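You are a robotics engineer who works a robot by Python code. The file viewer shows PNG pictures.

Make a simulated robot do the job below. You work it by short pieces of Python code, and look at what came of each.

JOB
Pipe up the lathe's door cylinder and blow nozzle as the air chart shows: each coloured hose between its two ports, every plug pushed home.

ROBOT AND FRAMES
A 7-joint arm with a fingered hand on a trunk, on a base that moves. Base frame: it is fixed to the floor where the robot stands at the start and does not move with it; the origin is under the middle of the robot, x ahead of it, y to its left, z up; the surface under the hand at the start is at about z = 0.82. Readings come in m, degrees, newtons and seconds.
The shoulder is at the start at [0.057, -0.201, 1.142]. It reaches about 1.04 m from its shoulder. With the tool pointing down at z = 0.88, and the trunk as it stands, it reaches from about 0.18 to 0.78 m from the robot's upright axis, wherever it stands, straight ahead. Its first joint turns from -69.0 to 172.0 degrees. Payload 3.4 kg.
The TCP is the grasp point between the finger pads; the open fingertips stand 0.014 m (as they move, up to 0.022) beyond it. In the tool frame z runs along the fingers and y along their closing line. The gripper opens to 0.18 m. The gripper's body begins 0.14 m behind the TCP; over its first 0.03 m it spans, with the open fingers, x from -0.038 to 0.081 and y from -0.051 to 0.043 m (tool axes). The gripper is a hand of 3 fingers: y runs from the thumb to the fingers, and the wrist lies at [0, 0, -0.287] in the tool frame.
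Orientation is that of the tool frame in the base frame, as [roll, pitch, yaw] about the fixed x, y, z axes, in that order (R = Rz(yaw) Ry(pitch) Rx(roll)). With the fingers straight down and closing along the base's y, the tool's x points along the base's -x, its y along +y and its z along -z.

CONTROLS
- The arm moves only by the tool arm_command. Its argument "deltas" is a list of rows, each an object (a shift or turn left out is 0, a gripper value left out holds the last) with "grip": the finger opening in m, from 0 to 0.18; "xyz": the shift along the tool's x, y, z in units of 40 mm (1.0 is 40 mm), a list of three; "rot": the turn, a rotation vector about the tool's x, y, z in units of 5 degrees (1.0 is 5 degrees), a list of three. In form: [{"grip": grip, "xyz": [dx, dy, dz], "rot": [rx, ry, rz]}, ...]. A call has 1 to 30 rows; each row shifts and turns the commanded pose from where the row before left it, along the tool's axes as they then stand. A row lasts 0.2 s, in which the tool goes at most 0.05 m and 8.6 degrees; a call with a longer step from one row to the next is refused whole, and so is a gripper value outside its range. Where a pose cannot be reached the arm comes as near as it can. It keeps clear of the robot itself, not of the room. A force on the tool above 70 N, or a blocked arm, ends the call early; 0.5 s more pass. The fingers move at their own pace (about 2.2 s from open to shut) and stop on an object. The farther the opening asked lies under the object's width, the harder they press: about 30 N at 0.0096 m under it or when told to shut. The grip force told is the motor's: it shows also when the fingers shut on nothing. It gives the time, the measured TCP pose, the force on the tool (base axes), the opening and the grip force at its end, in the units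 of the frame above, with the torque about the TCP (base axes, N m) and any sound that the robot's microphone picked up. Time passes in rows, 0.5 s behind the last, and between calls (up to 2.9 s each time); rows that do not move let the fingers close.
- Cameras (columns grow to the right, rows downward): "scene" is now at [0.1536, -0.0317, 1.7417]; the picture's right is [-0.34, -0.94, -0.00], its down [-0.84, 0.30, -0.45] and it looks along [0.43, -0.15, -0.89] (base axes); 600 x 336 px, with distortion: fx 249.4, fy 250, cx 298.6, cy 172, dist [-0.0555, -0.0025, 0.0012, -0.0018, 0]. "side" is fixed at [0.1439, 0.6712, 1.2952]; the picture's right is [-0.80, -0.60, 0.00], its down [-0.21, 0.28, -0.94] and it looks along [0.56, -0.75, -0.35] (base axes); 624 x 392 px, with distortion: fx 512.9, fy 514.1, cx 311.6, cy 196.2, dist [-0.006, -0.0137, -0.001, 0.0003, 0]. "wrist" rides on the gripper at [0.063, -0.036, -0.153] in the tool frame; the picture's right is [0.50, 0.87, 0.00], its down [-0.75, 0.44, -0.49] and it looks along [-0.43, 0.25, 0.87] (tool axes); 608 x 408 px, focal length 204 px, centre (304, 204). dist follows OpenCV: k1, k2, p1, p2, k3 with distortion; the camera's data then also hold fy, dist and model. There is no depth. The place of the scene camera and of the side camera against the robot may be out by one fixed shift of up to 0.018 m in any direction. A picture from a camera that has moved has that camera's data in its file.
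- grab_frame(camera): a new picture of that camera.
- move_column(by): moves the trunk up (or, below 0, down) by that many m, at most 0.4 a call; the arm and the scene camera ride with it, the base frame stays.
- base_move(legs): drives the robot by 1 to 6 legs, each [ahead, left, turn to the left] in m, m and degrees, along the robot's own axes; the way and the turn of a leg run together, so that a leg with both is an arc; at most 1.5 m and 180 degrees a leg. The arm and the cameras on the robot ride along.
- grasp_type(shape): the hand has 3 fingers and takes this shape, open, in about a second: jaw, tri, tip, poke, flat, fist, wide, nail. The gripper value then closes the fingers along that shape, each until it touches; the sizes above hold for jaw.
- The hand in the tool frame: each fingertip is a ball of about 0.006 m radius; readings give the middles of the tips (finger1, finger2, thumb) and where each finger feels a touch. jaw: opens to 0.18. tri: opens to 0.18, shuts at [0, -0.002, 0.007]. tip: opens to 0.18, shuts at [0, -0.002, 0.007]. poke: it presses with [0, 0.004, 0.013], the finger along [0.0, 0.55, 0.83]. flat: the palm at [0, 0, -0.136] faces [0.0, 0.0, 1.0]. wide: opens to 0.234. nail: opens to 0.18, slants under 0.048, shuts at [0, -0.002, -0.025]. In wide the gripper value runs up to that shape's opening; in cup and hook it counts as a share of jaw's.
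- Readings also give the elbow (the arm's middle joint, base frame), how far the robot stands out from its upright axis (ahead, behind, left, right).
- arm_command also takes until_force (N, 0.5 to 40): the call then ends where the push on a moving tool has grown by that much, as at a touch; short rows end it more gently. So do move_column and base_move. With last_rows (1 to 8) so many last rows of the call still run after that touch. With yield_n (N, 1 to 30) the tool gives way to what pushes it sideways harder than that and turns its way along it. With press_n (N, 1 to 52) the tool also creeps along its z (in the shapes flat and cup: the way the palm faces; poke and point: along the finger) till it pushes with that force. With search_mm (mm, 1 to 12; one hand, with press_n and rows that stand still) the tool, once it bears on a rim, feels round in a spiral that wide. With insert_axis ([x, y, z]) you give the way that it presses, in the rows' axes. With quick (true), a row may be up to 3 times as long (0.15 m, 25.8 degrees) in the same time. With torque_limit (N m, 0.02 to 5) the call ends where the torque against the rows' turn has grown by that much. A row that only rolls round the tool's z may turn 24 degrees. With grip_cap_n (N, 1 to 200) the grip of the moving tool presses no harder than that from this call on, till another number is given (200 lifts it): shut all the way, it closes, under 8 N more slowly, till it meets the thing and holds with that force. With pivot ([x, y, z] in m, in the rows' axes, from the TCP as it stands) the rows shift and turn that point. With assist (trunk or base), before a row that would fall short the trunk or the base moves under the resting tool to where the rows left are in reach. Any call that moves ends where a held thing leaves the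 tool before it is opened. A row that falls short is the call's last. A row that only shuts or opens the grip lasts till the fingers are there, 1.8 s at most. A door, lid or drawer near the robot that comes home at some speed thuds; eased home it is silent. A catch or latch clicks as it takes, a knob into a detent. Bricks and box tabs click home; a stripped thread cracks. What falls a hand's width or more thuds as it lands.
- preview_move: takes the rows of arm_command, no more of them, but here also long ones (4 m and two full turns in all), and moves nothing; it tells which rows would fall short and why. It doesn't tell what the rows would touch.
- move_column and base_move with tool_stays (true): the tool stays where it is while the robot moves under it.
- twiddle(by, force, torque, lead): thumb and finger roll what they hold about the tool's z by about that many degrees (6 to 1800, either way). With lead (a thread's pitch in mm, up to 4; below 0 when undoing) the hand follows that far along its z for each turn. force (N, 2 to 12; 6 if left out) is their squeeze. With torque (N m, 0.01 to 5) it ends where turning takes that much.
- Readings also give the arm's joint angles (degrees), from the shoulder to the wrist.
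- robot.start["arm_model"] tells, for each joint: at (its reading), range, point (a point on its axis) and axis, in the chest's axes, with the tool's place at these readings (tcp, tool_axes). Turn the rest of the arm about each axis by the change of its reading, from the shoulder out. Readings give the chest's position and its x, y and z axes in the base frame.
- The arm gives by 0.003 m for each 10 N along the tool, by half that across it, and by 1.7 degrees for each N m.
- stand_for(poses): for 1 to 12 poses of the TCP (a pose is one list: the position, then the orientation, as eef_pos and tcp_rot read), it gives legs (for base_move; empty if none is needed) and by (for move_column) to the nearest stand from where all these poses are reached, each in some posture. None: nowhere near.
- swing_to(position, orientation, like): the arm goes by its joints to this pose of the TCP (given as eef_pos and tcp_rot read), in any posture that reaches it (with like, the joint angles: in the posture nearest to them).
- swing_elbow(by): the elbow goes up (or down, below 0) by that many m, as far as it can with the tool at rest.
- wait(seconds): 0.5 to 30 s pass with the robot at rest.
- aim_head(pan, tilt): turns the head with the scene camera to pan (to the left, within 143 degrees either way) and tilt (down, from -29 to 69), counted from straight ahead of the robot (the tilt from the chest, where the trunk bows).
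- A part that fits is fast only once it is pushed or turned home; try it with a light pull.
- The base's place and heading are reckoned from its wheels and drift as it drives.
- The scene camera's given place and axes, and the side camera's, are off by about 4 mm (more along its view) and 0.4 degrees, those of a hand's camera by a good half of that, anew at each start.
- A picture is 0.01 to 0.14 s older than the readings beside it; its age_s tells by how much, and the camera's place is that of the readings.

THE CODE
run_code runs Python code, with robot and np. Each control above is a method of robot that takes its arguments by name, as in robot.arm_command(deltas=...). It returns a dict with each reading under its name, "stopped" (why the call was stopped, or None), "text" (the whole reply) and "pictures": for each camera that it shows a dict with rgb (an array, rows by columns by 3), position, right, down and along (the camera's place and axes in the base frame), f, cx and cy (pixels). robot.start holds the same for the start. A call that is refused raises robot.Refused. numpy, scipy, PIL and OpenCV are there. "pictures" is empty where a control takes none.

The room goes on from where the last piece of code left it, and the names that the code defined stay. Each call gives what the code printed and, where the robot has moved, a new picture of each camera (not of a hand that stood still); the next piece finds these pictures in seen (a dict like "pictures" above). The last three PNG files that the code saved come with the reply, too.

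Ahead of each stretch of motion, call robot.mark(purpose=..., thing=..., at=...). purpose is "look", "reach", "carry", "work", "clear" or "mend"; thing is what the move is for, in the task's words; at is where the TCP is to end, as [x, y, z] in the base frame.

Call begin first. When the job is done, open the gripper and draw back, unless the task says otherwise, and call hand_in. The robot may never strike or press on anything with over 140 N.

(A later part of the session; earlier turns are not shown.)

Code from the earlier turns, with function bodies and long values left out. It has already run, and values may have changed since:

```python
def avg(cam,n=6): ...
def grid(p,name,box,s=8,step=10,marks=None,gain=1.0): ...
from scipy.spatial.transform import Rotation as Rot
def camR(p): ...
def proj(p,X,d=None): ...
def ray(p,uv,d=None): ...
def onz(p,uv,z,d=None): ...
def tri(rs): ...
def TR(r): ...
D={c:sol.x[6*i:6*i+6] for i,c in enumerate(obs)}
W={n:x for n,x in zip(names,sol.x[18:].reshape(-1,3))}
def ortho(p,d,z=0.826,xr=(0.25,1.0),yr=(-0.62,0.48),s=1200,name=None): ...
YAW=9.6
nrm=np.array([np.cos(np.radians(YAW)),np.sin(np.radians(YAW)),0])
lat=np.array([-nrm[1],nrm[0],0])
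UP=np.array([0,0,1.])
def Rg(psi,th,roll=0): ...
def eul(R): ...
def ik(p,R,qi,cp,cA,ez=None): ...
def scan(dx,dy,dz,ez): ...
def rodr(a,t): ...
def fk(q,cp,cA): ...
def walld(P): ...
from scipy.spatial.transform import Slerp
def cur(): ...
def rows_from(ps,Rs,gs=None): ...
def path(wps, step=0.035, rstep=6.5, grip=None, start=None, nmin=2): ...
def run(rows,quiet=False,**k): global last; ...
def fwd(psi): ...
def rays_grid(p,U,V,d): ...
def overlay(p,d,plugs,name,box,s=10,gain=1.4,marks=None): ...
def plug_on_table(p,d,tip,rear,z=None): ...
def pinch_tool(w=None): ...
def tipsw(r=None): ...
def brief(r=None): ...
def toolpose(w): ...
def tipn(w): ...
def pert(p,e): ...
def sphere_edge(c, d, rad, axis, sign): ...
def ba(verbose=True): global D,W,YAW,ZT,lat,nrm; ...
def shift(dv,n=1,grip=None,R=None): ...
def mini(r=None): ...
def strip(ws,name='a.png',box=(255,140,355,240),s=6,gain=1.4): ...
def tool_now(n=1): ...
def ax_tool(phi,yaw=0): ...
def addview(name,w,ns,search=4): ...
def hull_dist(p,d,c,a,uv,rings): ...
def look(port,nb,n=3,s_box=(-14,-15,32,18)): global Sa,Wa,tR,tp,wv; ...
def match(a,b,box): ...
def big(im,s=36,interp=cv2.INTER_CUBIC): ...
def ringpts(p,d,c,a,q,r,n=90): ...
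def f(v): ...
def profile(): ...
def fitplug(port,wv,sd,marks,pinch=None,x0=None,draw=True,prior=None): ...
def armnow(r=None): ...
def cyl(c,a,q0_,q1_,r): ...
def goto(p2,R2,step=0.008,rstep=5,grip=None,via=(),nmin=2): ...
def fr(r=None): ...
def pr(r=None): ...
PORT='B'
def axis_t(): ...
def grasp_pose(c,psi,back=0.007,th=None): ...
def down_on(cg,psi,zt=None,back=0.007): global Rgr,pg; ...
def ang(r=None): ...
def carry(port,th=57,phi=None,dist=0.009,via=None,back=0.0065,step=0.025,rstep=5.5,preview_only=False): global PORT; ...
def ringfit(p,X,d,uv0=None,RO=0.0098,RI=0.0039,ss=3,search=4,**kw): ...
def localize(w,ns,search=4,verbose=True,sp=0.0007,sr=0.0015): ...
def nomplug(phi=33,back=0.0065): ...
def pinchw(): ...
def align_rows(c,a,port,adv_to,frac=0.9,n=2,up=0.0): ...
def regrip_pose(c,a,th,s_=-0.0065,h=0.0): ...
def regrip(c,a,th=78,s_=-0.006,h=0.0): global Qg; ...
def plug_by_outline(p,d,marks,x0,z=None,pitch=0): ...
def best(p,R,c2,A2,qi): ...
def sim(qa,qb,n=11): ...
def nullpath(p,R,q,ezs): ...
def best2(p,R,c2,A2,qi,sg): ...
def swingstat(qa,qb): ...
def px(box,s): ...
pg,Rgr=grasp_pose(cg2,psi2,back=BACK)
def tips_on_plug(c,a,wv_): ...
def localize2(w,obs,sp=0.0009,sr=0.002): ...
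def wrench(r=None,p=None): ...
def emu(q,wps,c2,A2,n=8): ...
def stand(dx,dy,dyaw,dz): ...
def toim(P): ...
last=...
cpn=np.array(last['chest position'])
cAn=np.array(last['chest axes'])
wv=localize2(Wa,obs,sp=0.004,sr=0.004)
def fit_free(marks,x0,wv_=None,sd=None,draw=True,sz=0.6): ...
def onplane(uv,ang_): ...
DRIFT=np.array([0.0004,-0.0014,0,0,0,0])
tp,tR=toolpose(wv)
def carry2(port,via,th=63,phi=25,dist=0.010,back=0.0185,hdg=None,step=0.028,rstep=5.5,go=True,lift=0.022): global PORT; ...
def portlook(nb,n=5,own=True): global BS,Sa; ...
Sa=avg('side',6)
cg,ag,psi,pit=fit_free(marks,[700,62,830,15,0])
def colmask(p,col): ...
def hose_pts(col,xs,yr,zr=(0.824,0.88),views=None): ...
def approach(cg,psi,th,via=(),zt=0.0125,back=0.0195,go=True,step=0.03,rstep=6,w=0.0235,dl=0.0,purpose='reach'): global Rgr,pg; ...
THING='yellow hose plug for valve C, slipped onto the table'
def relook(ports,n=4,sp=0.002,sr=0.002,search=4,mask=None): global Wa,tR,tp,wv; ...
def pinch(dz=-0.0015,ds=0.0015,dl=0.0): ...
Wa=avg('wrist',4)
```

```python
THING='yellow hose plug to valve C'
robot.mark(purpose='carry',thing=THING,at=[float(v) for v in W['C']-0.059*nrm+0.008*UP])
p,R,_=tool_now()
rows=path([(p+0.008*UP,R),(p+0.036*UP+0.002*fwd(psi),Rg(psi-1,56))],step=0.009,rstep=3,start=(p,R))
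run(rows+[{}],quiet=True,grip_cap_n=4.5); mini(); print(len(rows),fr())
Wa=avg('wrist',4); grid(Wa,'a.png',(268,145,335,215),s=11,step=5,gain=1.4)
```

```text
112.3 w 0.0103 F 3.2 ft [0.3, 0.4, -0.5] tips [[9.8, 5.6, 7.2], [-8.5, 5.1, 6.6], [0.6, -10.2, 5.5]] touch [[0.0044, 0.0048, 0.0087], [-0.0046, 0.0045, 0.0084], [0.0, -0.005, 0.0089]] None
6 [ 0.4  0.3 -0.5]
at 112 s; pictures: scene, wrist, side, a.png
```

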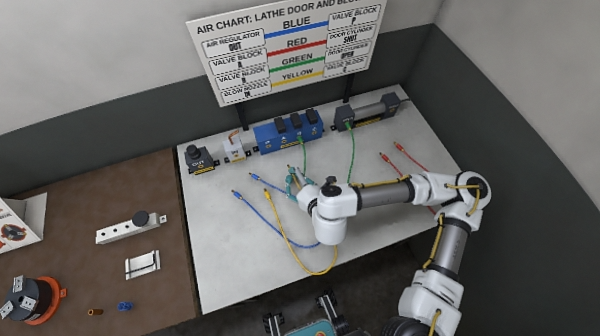

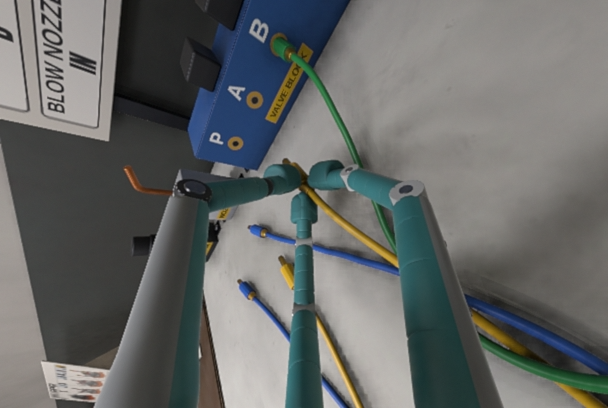

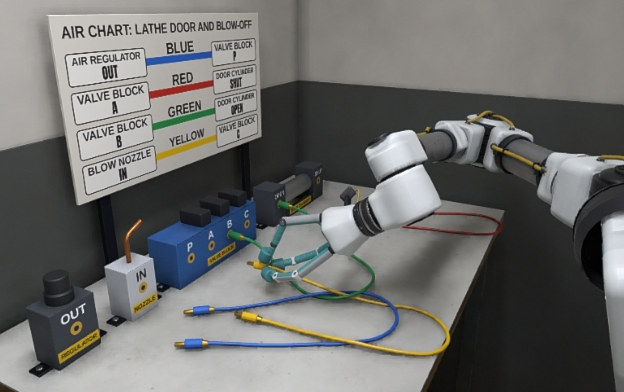

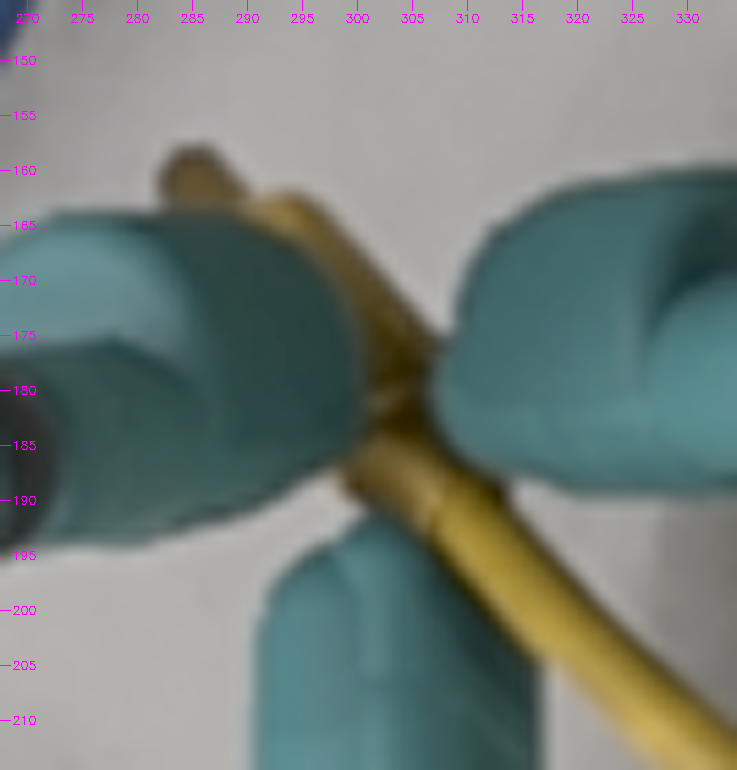

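```python
def carry2(port,via,th=58,phi=32,dist=0.010,back=0.0185,hdg=None,step=0.015,rstep=3.5,go=True,cap=4.5):
    global PORT
    PORT=port
    a_t=ax_tool(phi); tip_t=np.array([0,0.004,0.007])+(back+0.028)*a_t
    R2=Rg(YAW if hdg is None else hdg,th); tgt=W[port]-dist*nrm-R2@tip_t
    p,R,_=tool_now(); p=p+DRIFT[:3]
    sl=Slerp([0,1],Rot.from_matrix([R,R2]))
    wps=[(np.array(v,float),sl(f).as_matrix()) for v,f in via]+[(tgt-0.012*nrm+0.002*UP,R2),(tgt,R2)]
    rows=path(wps,step=step,rstep=rstep,start=(p,R))
    t=robot.preview_move(deltas=rows)['text']; o=emu(np.array(last['joint angles']),wps,cpn,cAn,n=5)
    print(len(rows),tgt.round(3),t.split('\n')[0],'| emu',o[-1][0].round(),'min wall %.3f'%min(walld(k[2][3]) for k in o),'min elbow z %.2f'%min(k[2][3,2] for k in o))
    if not go or not t.startswith('every'): return False
    robot.mark(purpose='carry',thing=THING,at=[float(v) for v in tgt])
    run(rows+[{}],quiet=True,grip_cap_n=cap); mini(); print(fr(),last['joint angles']); return not last['stopped']
if carry2('C',[((0.690,0.035,0.883),0.2),((0.715,-0.02,0.885),0.7)]):
    portlook(['A','P'],own=False)
```

```text
13 [ 0.785 -0.058  0.877] every row is in reach | emu [ 105.   70.  -84.  122. -137.   62.   64.] min wall 0.188 min elbow z 1.05
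115.5 w 0.0103 F 3.8 ft [-0.4, 0.0, -0.7] tips [[9.0, 4.5, 6.6], [-8.5, 5.1, 6.6], [-0.1, -8.9, 5.6]] touch [[0.005, 0.0043, 0.0084], [-0.0052, 0.0047, 0.0062], [-0.0004, -0.0051, 0.009]] None
[-0.4  0.1 -0.7] [105.6, 70.1, -84.1, 123.5, -137.2, 63.3, 64.5]
A [2.3 0.6] 4.6; P [2.6 0.6] 5.3; pert [ 0.0007 -0.0009 -0.0008 -0.0011  0.0001 -0.0012] res [ 0.2 -0.2 -0.  -0. ]
TCP from port [-60.2  -0.5   7. ] ring px wrist [280.7 155. ] side [246.6 223.5]
side box (238, 213, 273, 236, 22)
at 115 s; pictures: scene, wrist, side, a.png, b.png
```

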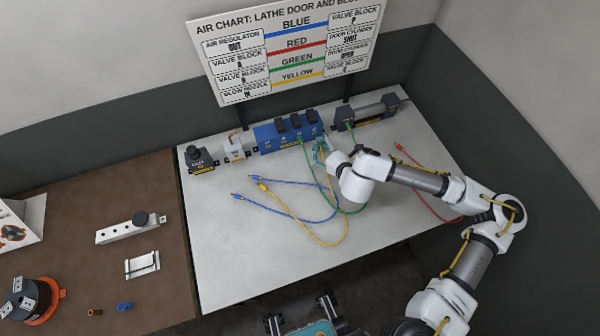

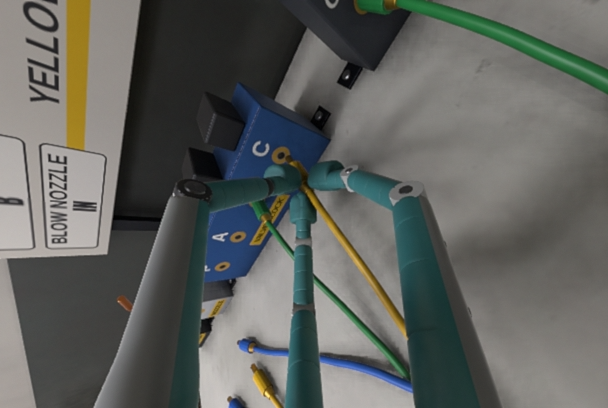

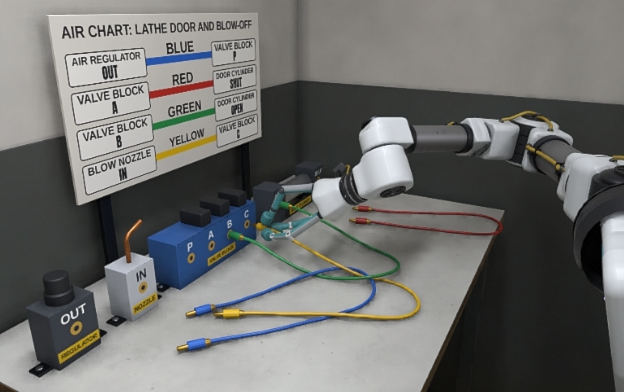

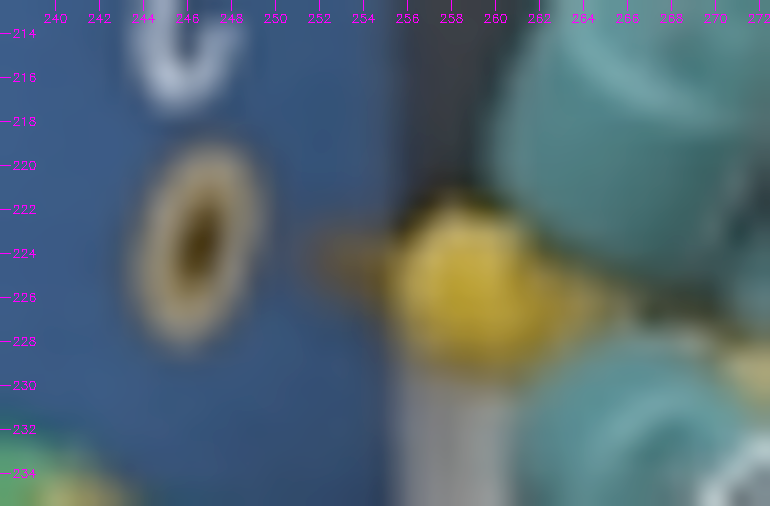

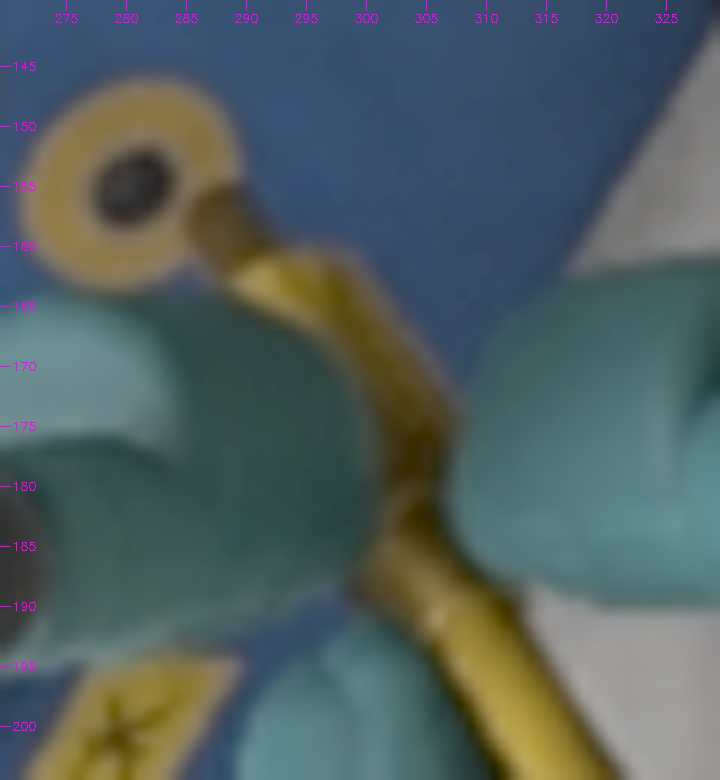

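```python
def pin_pt():
    Tt=last.get('touch'); T_=np.array(last['fingertips'])
    m=(T_[0]+T_[1])/2
    return tp+tR@np.array([m[0],m[1]-0.0003,0.0075])
marks=[('w','pt',(288.0,157.9),26,0.4),('w','pin',(284.8,158.7),0.4),('w','pin',(291.5,157.5),0.4),('w','body',(299.8,161.8),0.4),('w','body',(305,169.3),0.4),('w','line',(308.5,190),0.7),
 ('s','pt',(251.4,224.2),27.5,0.35),('s','pin',(253.5,222.7),0.4),('s','pin',(253.5,226.5),0.4),('s','body',(259,221.6),0.4),('s','body',(259,229.4),0.4),('s','body',(255.2,225),0.4)]
x,c_,a_=fitplug('C',wv,Sa,marks,pinch=pin_pt())
print('axis in tool',tR.T@a_)
```

```text
tip along,left,up [mm], yaw,pitch [-9.6 -4.1 -0.8 -4.  -0.8] +- [0.5 0.3 0.3 0.7 1. ] res [-0.3 -0.1 -0.4 -0.4 -0.5 -0.4  0.2 -0.  -0.2  0.6 -0.3  0.7  0.8  2.1 -0.3  0.5 -0.   0.  -0.8]
pinch along plug -18.7
axis in tool [ 0.068  -0.514   0.8551]
at 115 s; pictures: a.png, b.png
```

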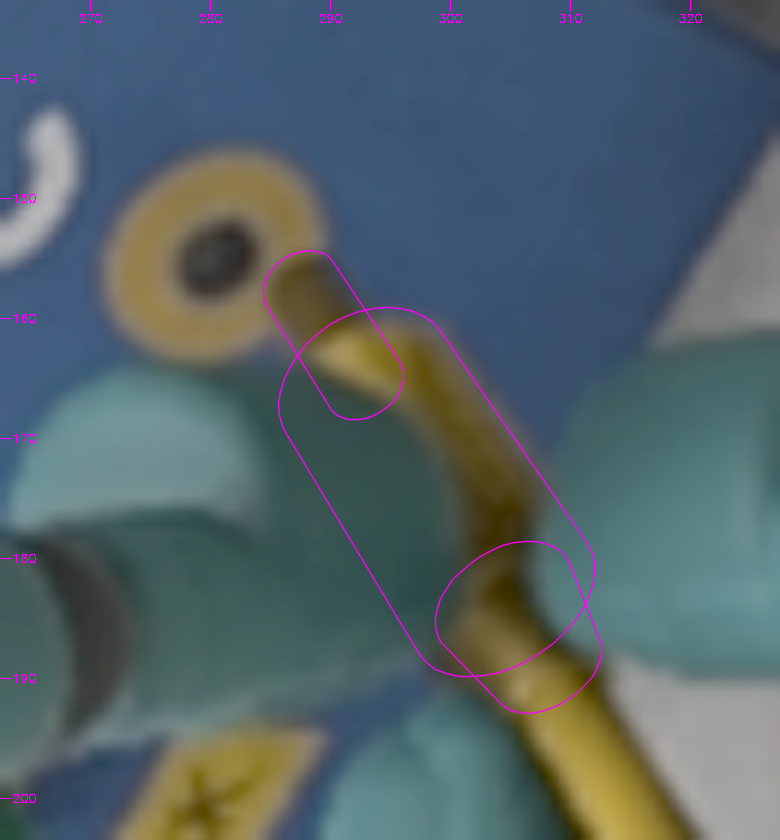

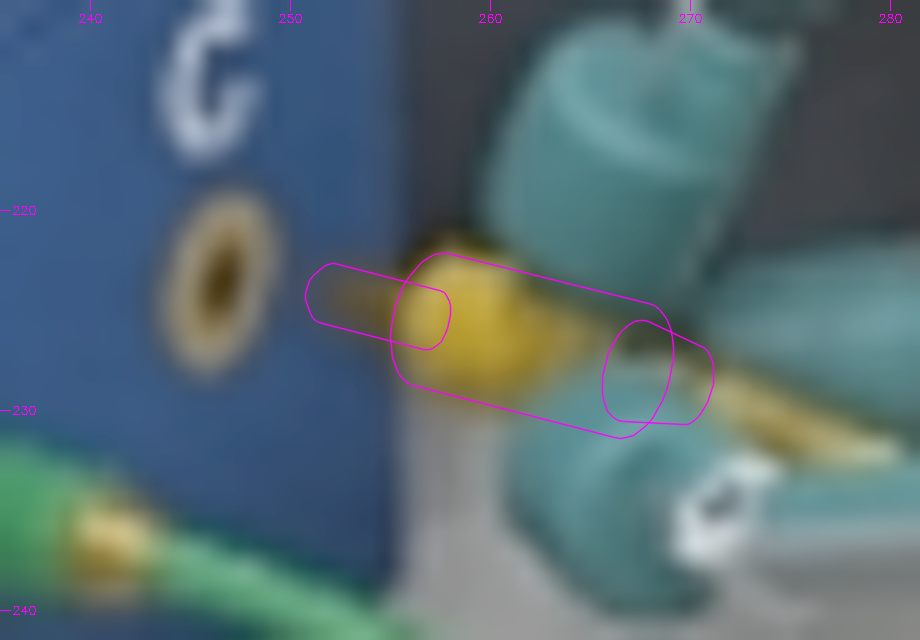

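```python
rows,p2,R2=align_rows(c_,a_,'C',-0.0015,frac=0.9,n=3,up=0.0003)
run(rows+[{}],quiet=True); mini(); print(fr(),last['joint angles'])
portlook(['A','P'],own=False)
```

```text
116.5 w 0.0103 F 3.7 ft [-0.9, 0.2, -1.2] tips [[9.0, 4.5, 6.6], [-10.1, 5.4, 6.8], [-0.1, -8.9, 5.6]] touch [[0.005, 0.0048, 0.0074], [-0.0048, 0.0052, 0.0068], [0.0, -0.0048, 0.0093]] None
[-0.9  0.3 -1.2] [105.1, 71.3, -84.3, 121.9, -135.9, 58.0, 60.4]
A [0.6 1. ] 4.7; P [0.4 1. ] 6.0; pert [ 0.     -0.0005 -0.0007 -0.0008  0.0003 -0.0001] res [ 0.2 -0.2 -0.   0.2]
TCP from port [-52.3   1.5   6.3] ring px wrist [286.5 154.6] side [246.6 223.5]
side box (238, 213, 273, 236, 22)
at 116 s; pictures: scene, wrist, side, a.png, b.png
```

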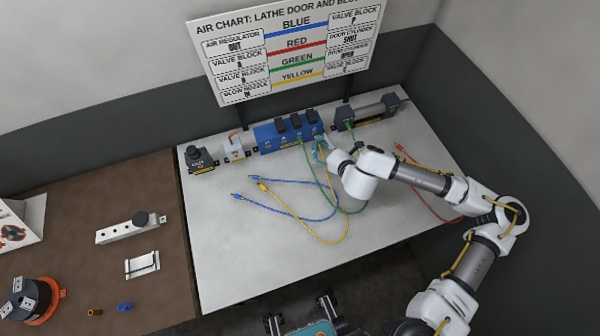

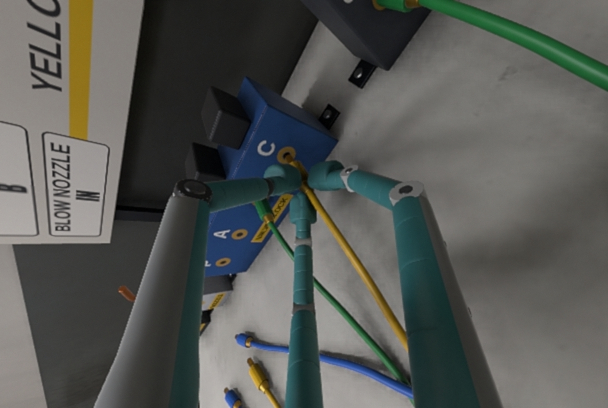

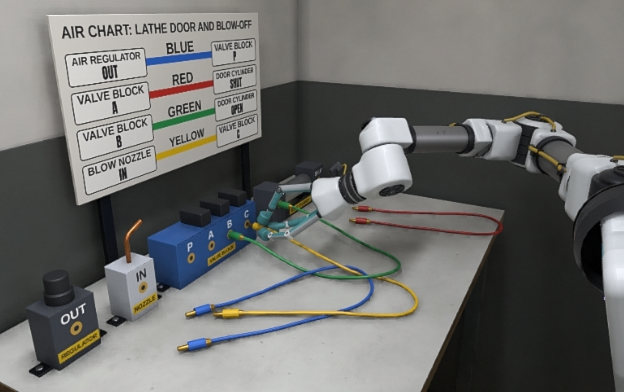

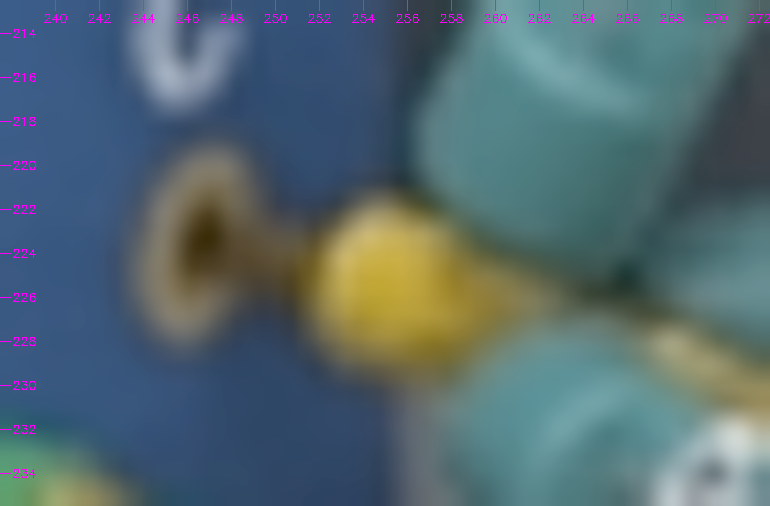

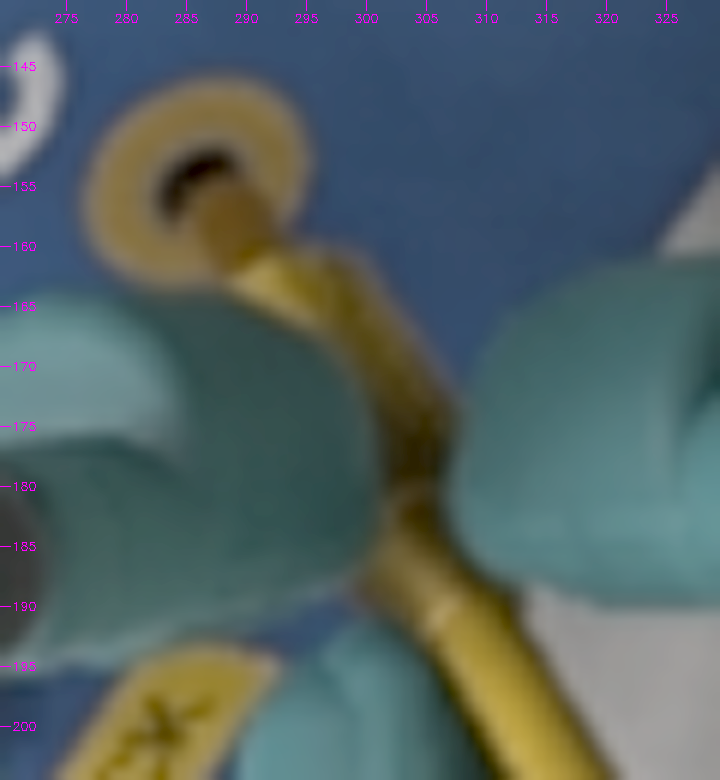

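```python
def feed(adv1=0.005,adv2=0.005,tilt=7,du=0.0,dl=0.0,du2=0.0,dl2=0.0,cap=4.5):
    Pp=pin_pt(); d1=adv1*nrm+du*UP+dl*lat; d2=d1+adv2*nrm+du2*UP+dl2*lat
    Q=Rot.from_rotvec(-lat*np.radians(tilt)).as_matrix()
    rows=path([(tp+d1,tR)],step=0.004,start=(tp,tR))+path([(Pp+d2+Q@(tp-Pp),Q@tR)],step=0.004,rstep=3.5,start=(tp+d1,tR))+[{}]
    t=robot.preview_move(deltas=rows)['text']; print(len(rows),t.split('\n')[0])
    if not t.startswith('every'): return False
    robot.mark(purpose='work',thing='push home: '+THING,at=[float(v) for v in tp+0.018*nrm])
    run(rows+[{}],quiet=True,grip_cap_n=cap); mini(); print(fr(),wrench(),last['joint angles']); return True
feed(du=0.0004,dl=-0.0004)
portlook(['A','P'],own=False)
```

```text
7 every row is in reach
118.3 w 0.0108 F 4.6 ft [-5.0, 0.0, 0.2] tips [[9.0, 4.5, 6.6], [-8.9, 3.8, 6.9], [-0.1, -7.3, 6.1]] touch [[0.0052, 0.0053, 0.0076], [-0.0052, 0.0042, 0.0076], [-0.0002, -0.0045, 0.0086]] None
[-3.5 -0.1 -0.3] (array([-4.9,  0.8,  0.2]), array([ 13.,  25., -38.])) [101.2, 72.0, -83.7, 124.7, -148.0, 55.3, 67.6]
A [ 0.7 -0.4] 4.9; P [ 0.8 -0.5] 5.1; pert [ 0.0003 -0.0002  0.0001  0.0002 -0.0002 -0.0004] res [ 0.2 -0.1 -0.2 -0. ]
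TCP from port [-44.8   0.9   7.6] ring px wrist [295. 162.] side [246.6 223.5]
side box (238, 213, 273, 236, 22)
at 118 s; pictures: scene, wrist, side, a.png, b.png
```

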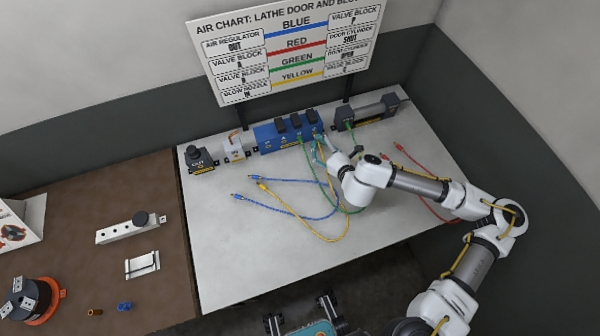

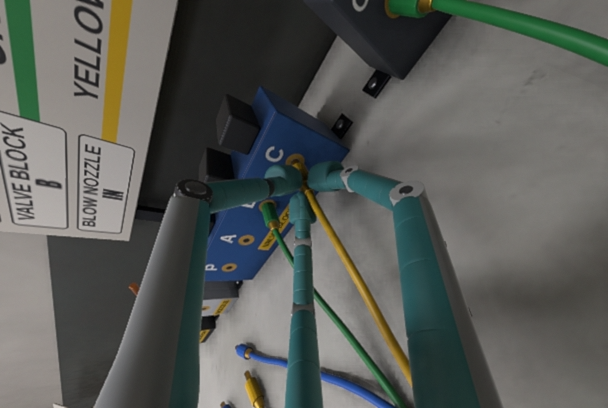

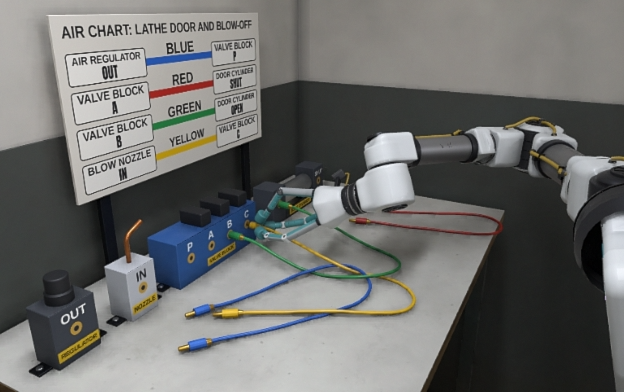

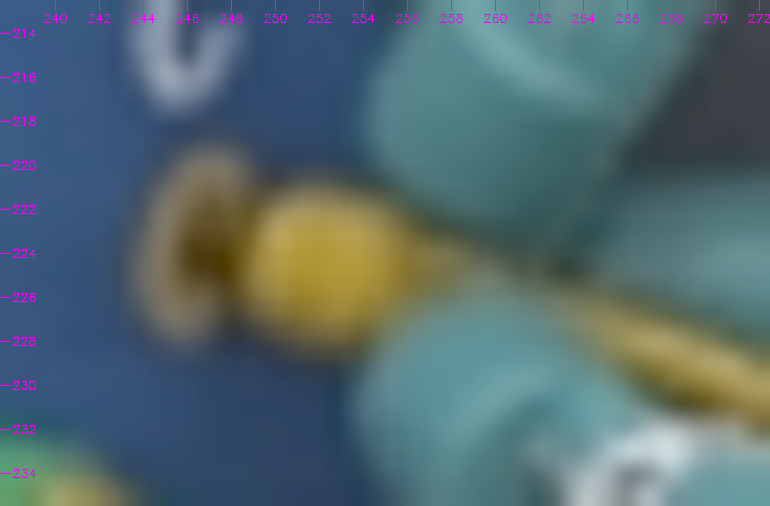

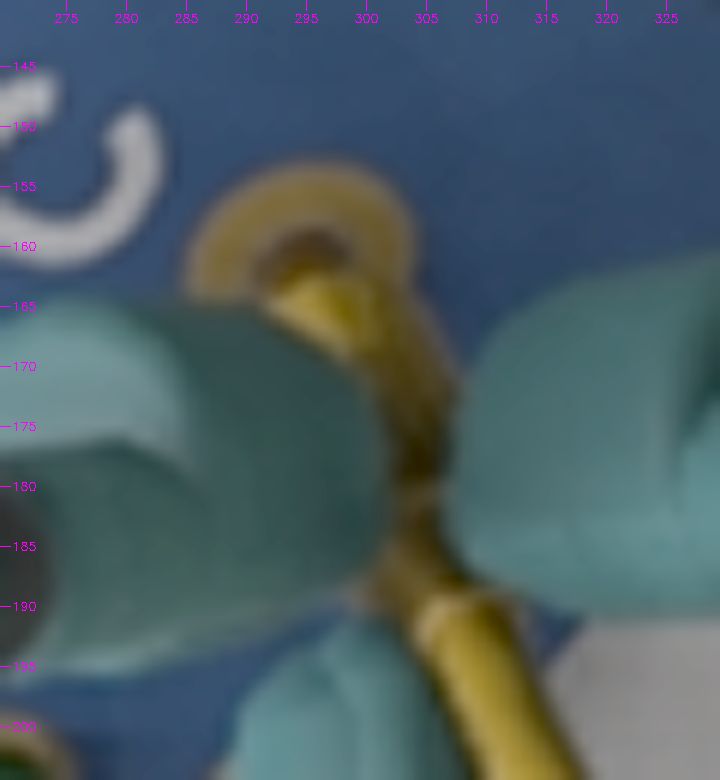

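```python
def press(n=8,F=26,du=0.001,dl=0.0,cap=4.5):
    run([{}]+shift(du*UP+dl*lat,2)+[{}]*(n-3),quiet=True,press_n=F,insert_axis=axis_t(),grip_cap_n=cap); mini()
    print([l for l in last['text'].split('\n') if l.startswith('heard')],fr(),pr(),wrench())
press(n=9)
portlook(['A','P'],own=False)
```

```text
120.4 w 0.0132 F 4.5 ft [-20.1, -4.2, -0.1] tips [[9.4, 7.1, 5.9], [-8.9, 6.3, 6.4], [-0.4, -7.1, 5.2]] touch [[0.0072, 0.0057, 0.0074], [-0.0058, 0.0056, 0.008], [0.0003, -0.0024, 0.0069]] None
['heard: snap'] [-14.6  -1.2  -0. ] [-29.7   2.2   9.1] (array([-20.5,  -0.8,  -0.1]), array([  4., -26.,  50.]))
A [0.5 1.8] 5.2; P [0.9 1.7] 5.8; pert [ 0.0001 -0.0004 -0.0013 -0.0015  0.0006 -0.0006] res [ 0.2  0.4  0.2 -0.4]
TCP from port [-30.9   0.    8.9] ring px wrist [299.8 171.1] side [246.6 223.5]
side box (238, 213, 273, 236, 22)
at 120 s; pictures: scene, wrist, side, a.png, b.png
```

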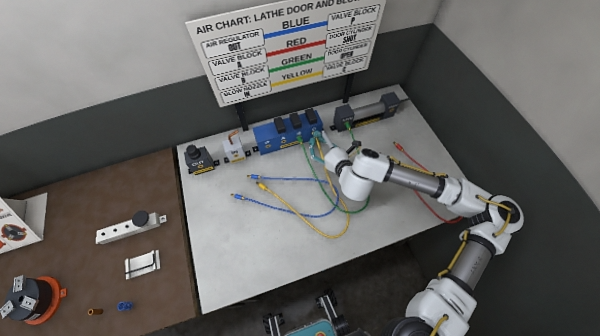

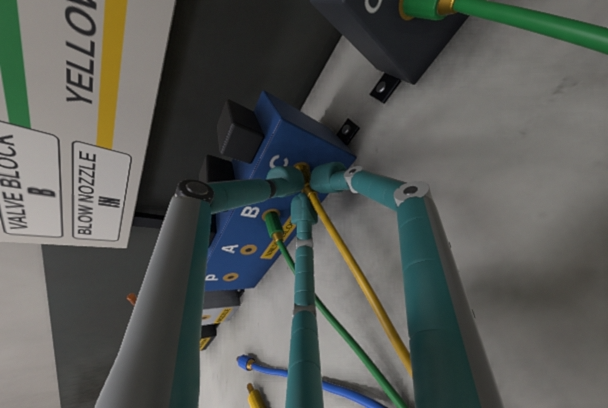

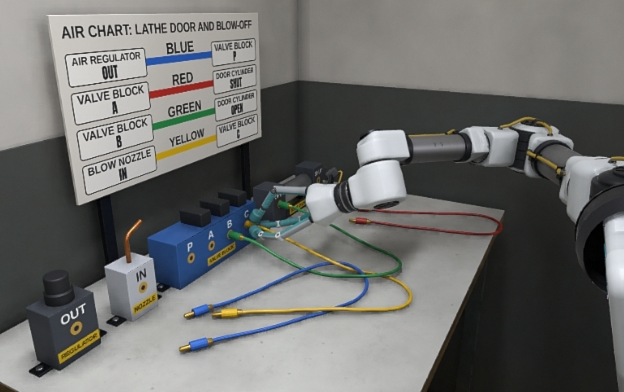

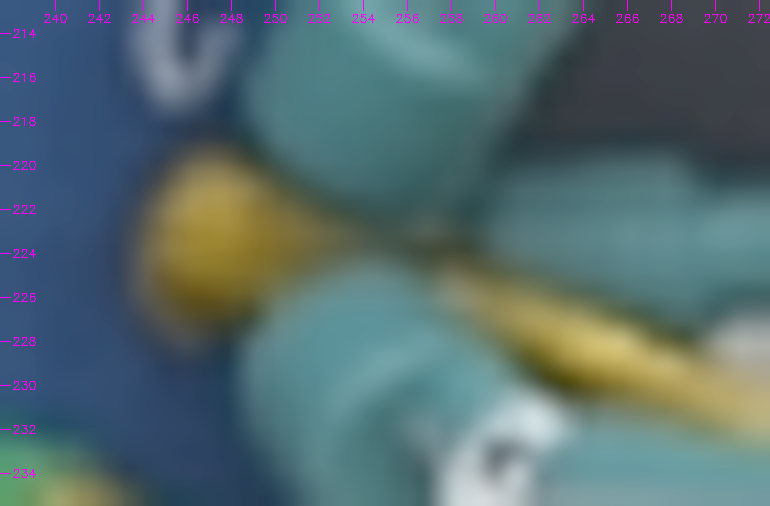

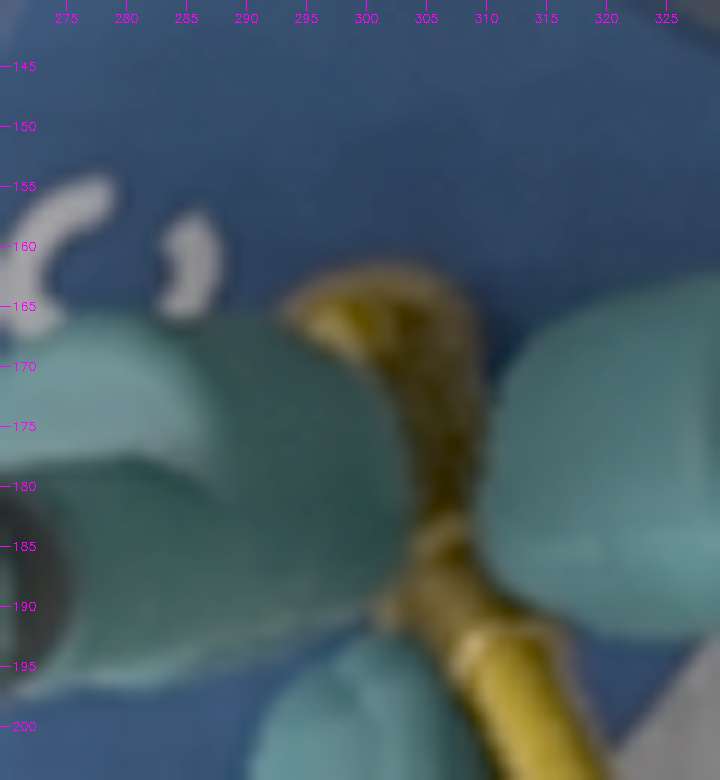

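```python
def pull(extra=0.0045,cap=8):
    F=-wrench()[0][0]; d=0.00052*F
    robot.mark(purpose='work',thing='light pull to check: '+THING,at=[float(v) for v in cur()[0]-0.007*nrm])
    run(shift(-d*nrm-0.002*UP,2)+shift(-extra*nrm,2)+[{},{}],quiet=True,grip_cap_n=cap); mini(); print('pull',fr(),pr())
pull()
portlook(['A','P'],own=False,n=4)
Sc=avg('scene',6); ortho(Sc,D['scene'],z=0.829,xr=(0.40,0.88),yr=(-0.15,0.42),s=1700,name='b.png');
grid(Sa,'c.png',(165,280,285,365),s=8,step=10,gain=1.1)
```

```text
122.2 w 0.0082 F 8.5 ft [-0.3, -1.0, 1.2] tips [[9.0, 4.3, 7.7], [-7.6, 1.7, 6.1], [0.5, -5.1, 5.3]] touch [[0.0056, 0.0049, 0.0079], [-0.0043, 0.0021, 0.007], [0.0002, -0.0052, 0.0111]] None
pull [ 0.6 -0.6  2. ] [-36.4   2.3   6.9]
A [ 0.6 -0.5] 5.5; P [ 1.1 -0.7] 5.5; pert [ 0.0004  0.0001  0.0002  0.0002 -0.0002 -0.0006] res [ 0.   0.3 -0.1 -0.4]
TCP from port [-36.6  -0.1   7.1] ring px wrist [296.7 167.4] side [246.6 223.5]
side box (238, 213, 273, 236, 22)
at 122 s; pictures: scene, wrist, side, a.png, b.png, c.png
```

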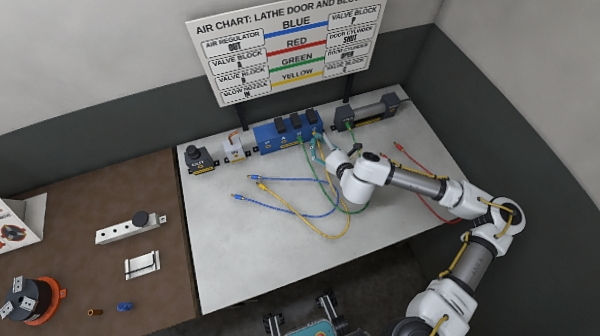

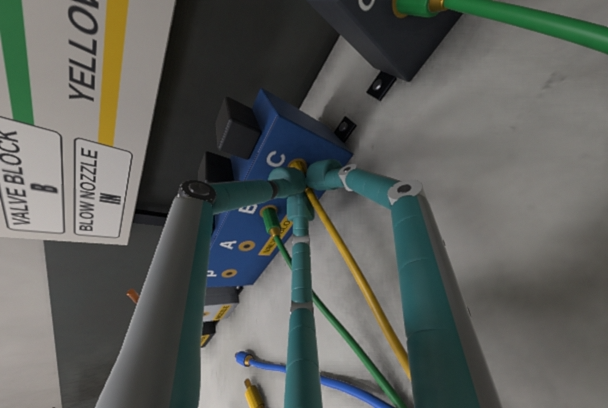

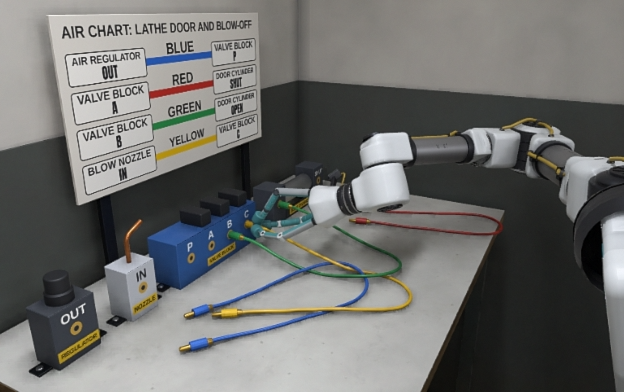

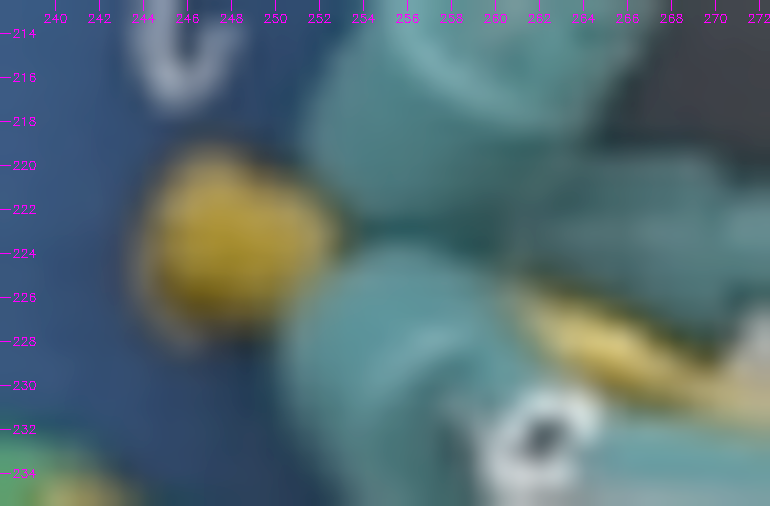

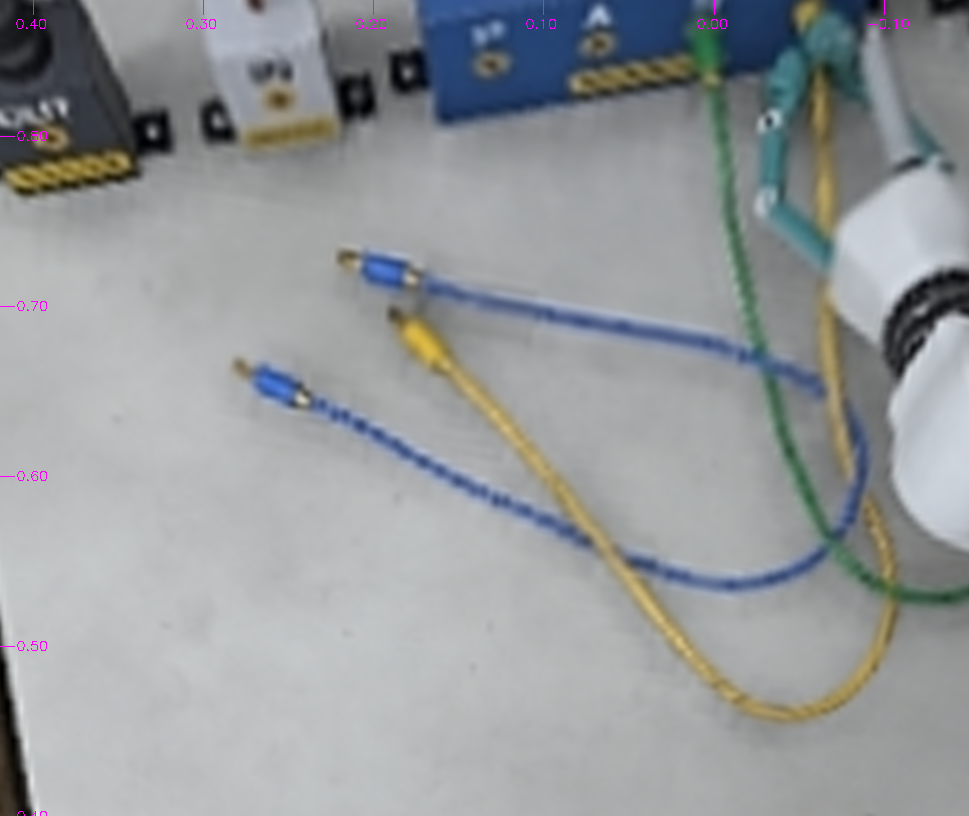

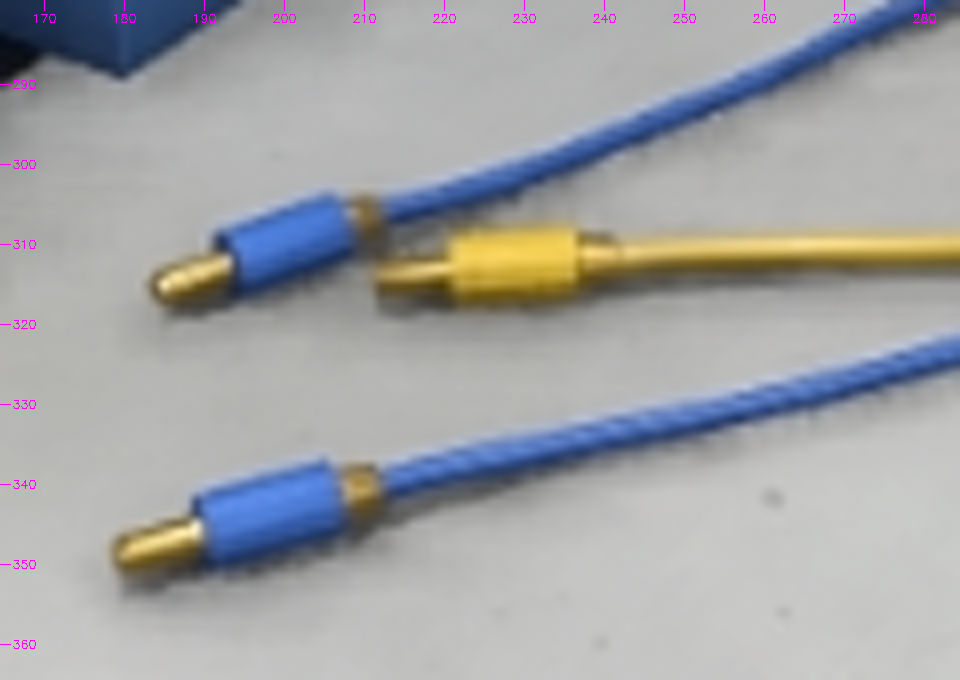

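```python
run(shift(-0.0055*nrm,2)+[{},{}],quiet=True); mini(); print('pull',fr(),pr())
portlook(['A','P'],own=False,n=4)
grid(Sa,'b.png',(205,298,255,326),s=18,step=2,gain=1.1)
grid(Wa,'c.png',(225,340,285,408),s=10,step=5,gain=1.1)
```

```text
123.4 w 0.0052 F 8.0 ft [2.4, 0.4, 2.4] tips [[8.2, -0.6, 6.5], [-7.7, -1.1, 5.7], [-0.5, -3.6, 5.0]] touch [[0.0044, 0.002, 0.0106], [-0.0035, 0.0008, 0.01], None] None
pull [ 1.9 -1.   2.1] [-41.    1.3   4.8]
A [ 0.4 -0.4] 5.4; P [ 0.7 -0.6] 6.0; pert [ 0.0002 -0.      0.0002  0.0003 -0.0002 -0.0004] res [ 0.1  0.1 -0.2 -0.2]
TCP from port [-41.1   0.3   6.5] ring px wrist [294.9 164.2] side [246.6 223.5]
side box (238, 213, 273, 236, 22)
at 123 s; pictures: scene, wrist, side, a.png, b.png, c.png
```

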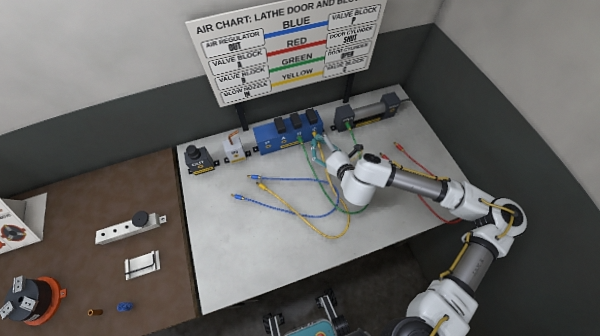

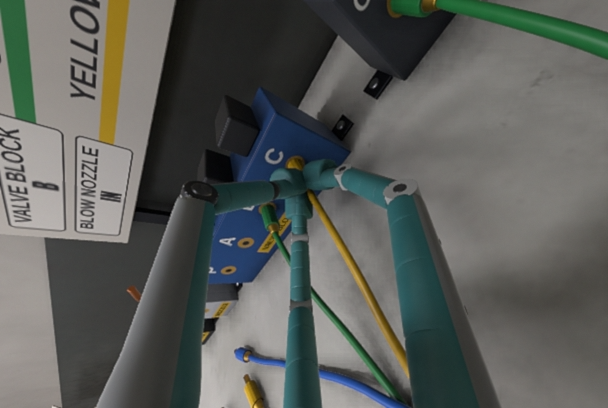

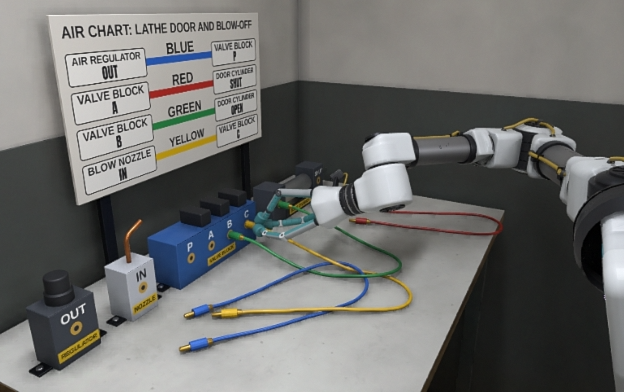

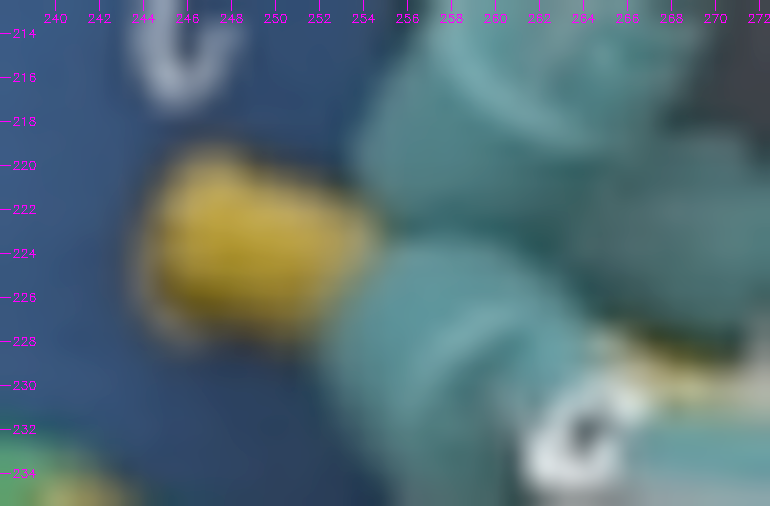

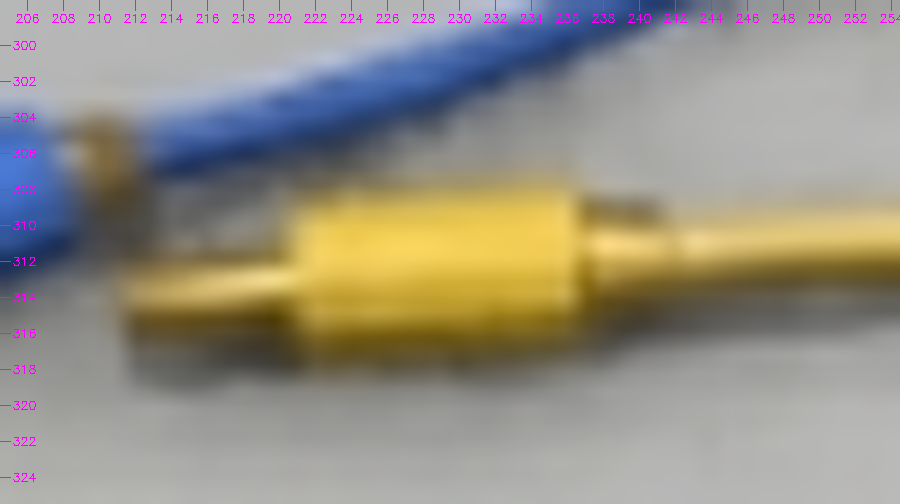

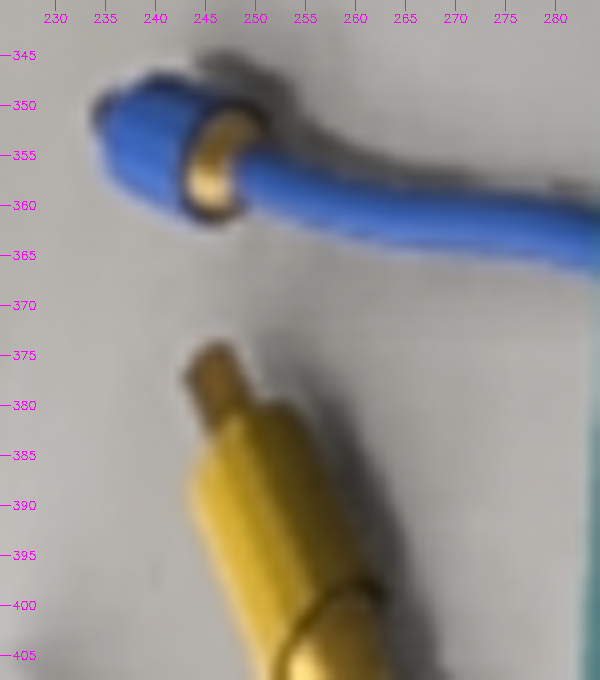

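```python
qw=px((225,340),10); qs=px((205,298),18)
marks=[('w','pin',qw(208,342)),('w','pin',qw(187,385)),('w','pin',qw(248,380)),('w','body',qw(188,485)),('w','body',qw(225,580)),('w','body',qw(258,665)),('w','body',qw(312,425)),('w','body',qw(348,505)),('w','body',qw(385,590)),
 ('s','pin',qs(117,295)),('s','pin',qs(220,256)),('s','pin',qs(220,326)),('s','body',qs(340,190)),('s','body',qs(540,174)),('s','body',qs(340,368)),('s','body',qs(540,356)),('s','pt',qs(668,248),-20.0)]
cg,ag,psi,pit=fit_free(marks,[678,170,830,42,0])
THING='yellow hose plug for nozzle IN'
p0,R0=tp,tR
via=[(p0-0.008*nrm+0.016*UP,R0),(p0-0.04*nrm+0.048*UP+0.005*lat,Rg(16,60)),(np.array([0.69,0.08,0.91]),Rg(33,56))]
approach(cg,psi,55,via=via,go=False)
```

```text
centre,yaw,pitch [678.7 169.6 828.   47.1  -0.1] res [-2.4 -0.  -0.7 -0.2  0.2  0.7  0.1  0.6  1.   0.3  0.9  1.9 -0.3 -0.1  1.2  1.1  1.   1.9 -0.5  0.3]
18 every row is in reach | emu [ 100.   59.  -85.  126. -126.   46.   44.] min wall 0.177 min elbow z 1.03
at 123 s; pictures: scene, wrist, side, a.png, b.png
```

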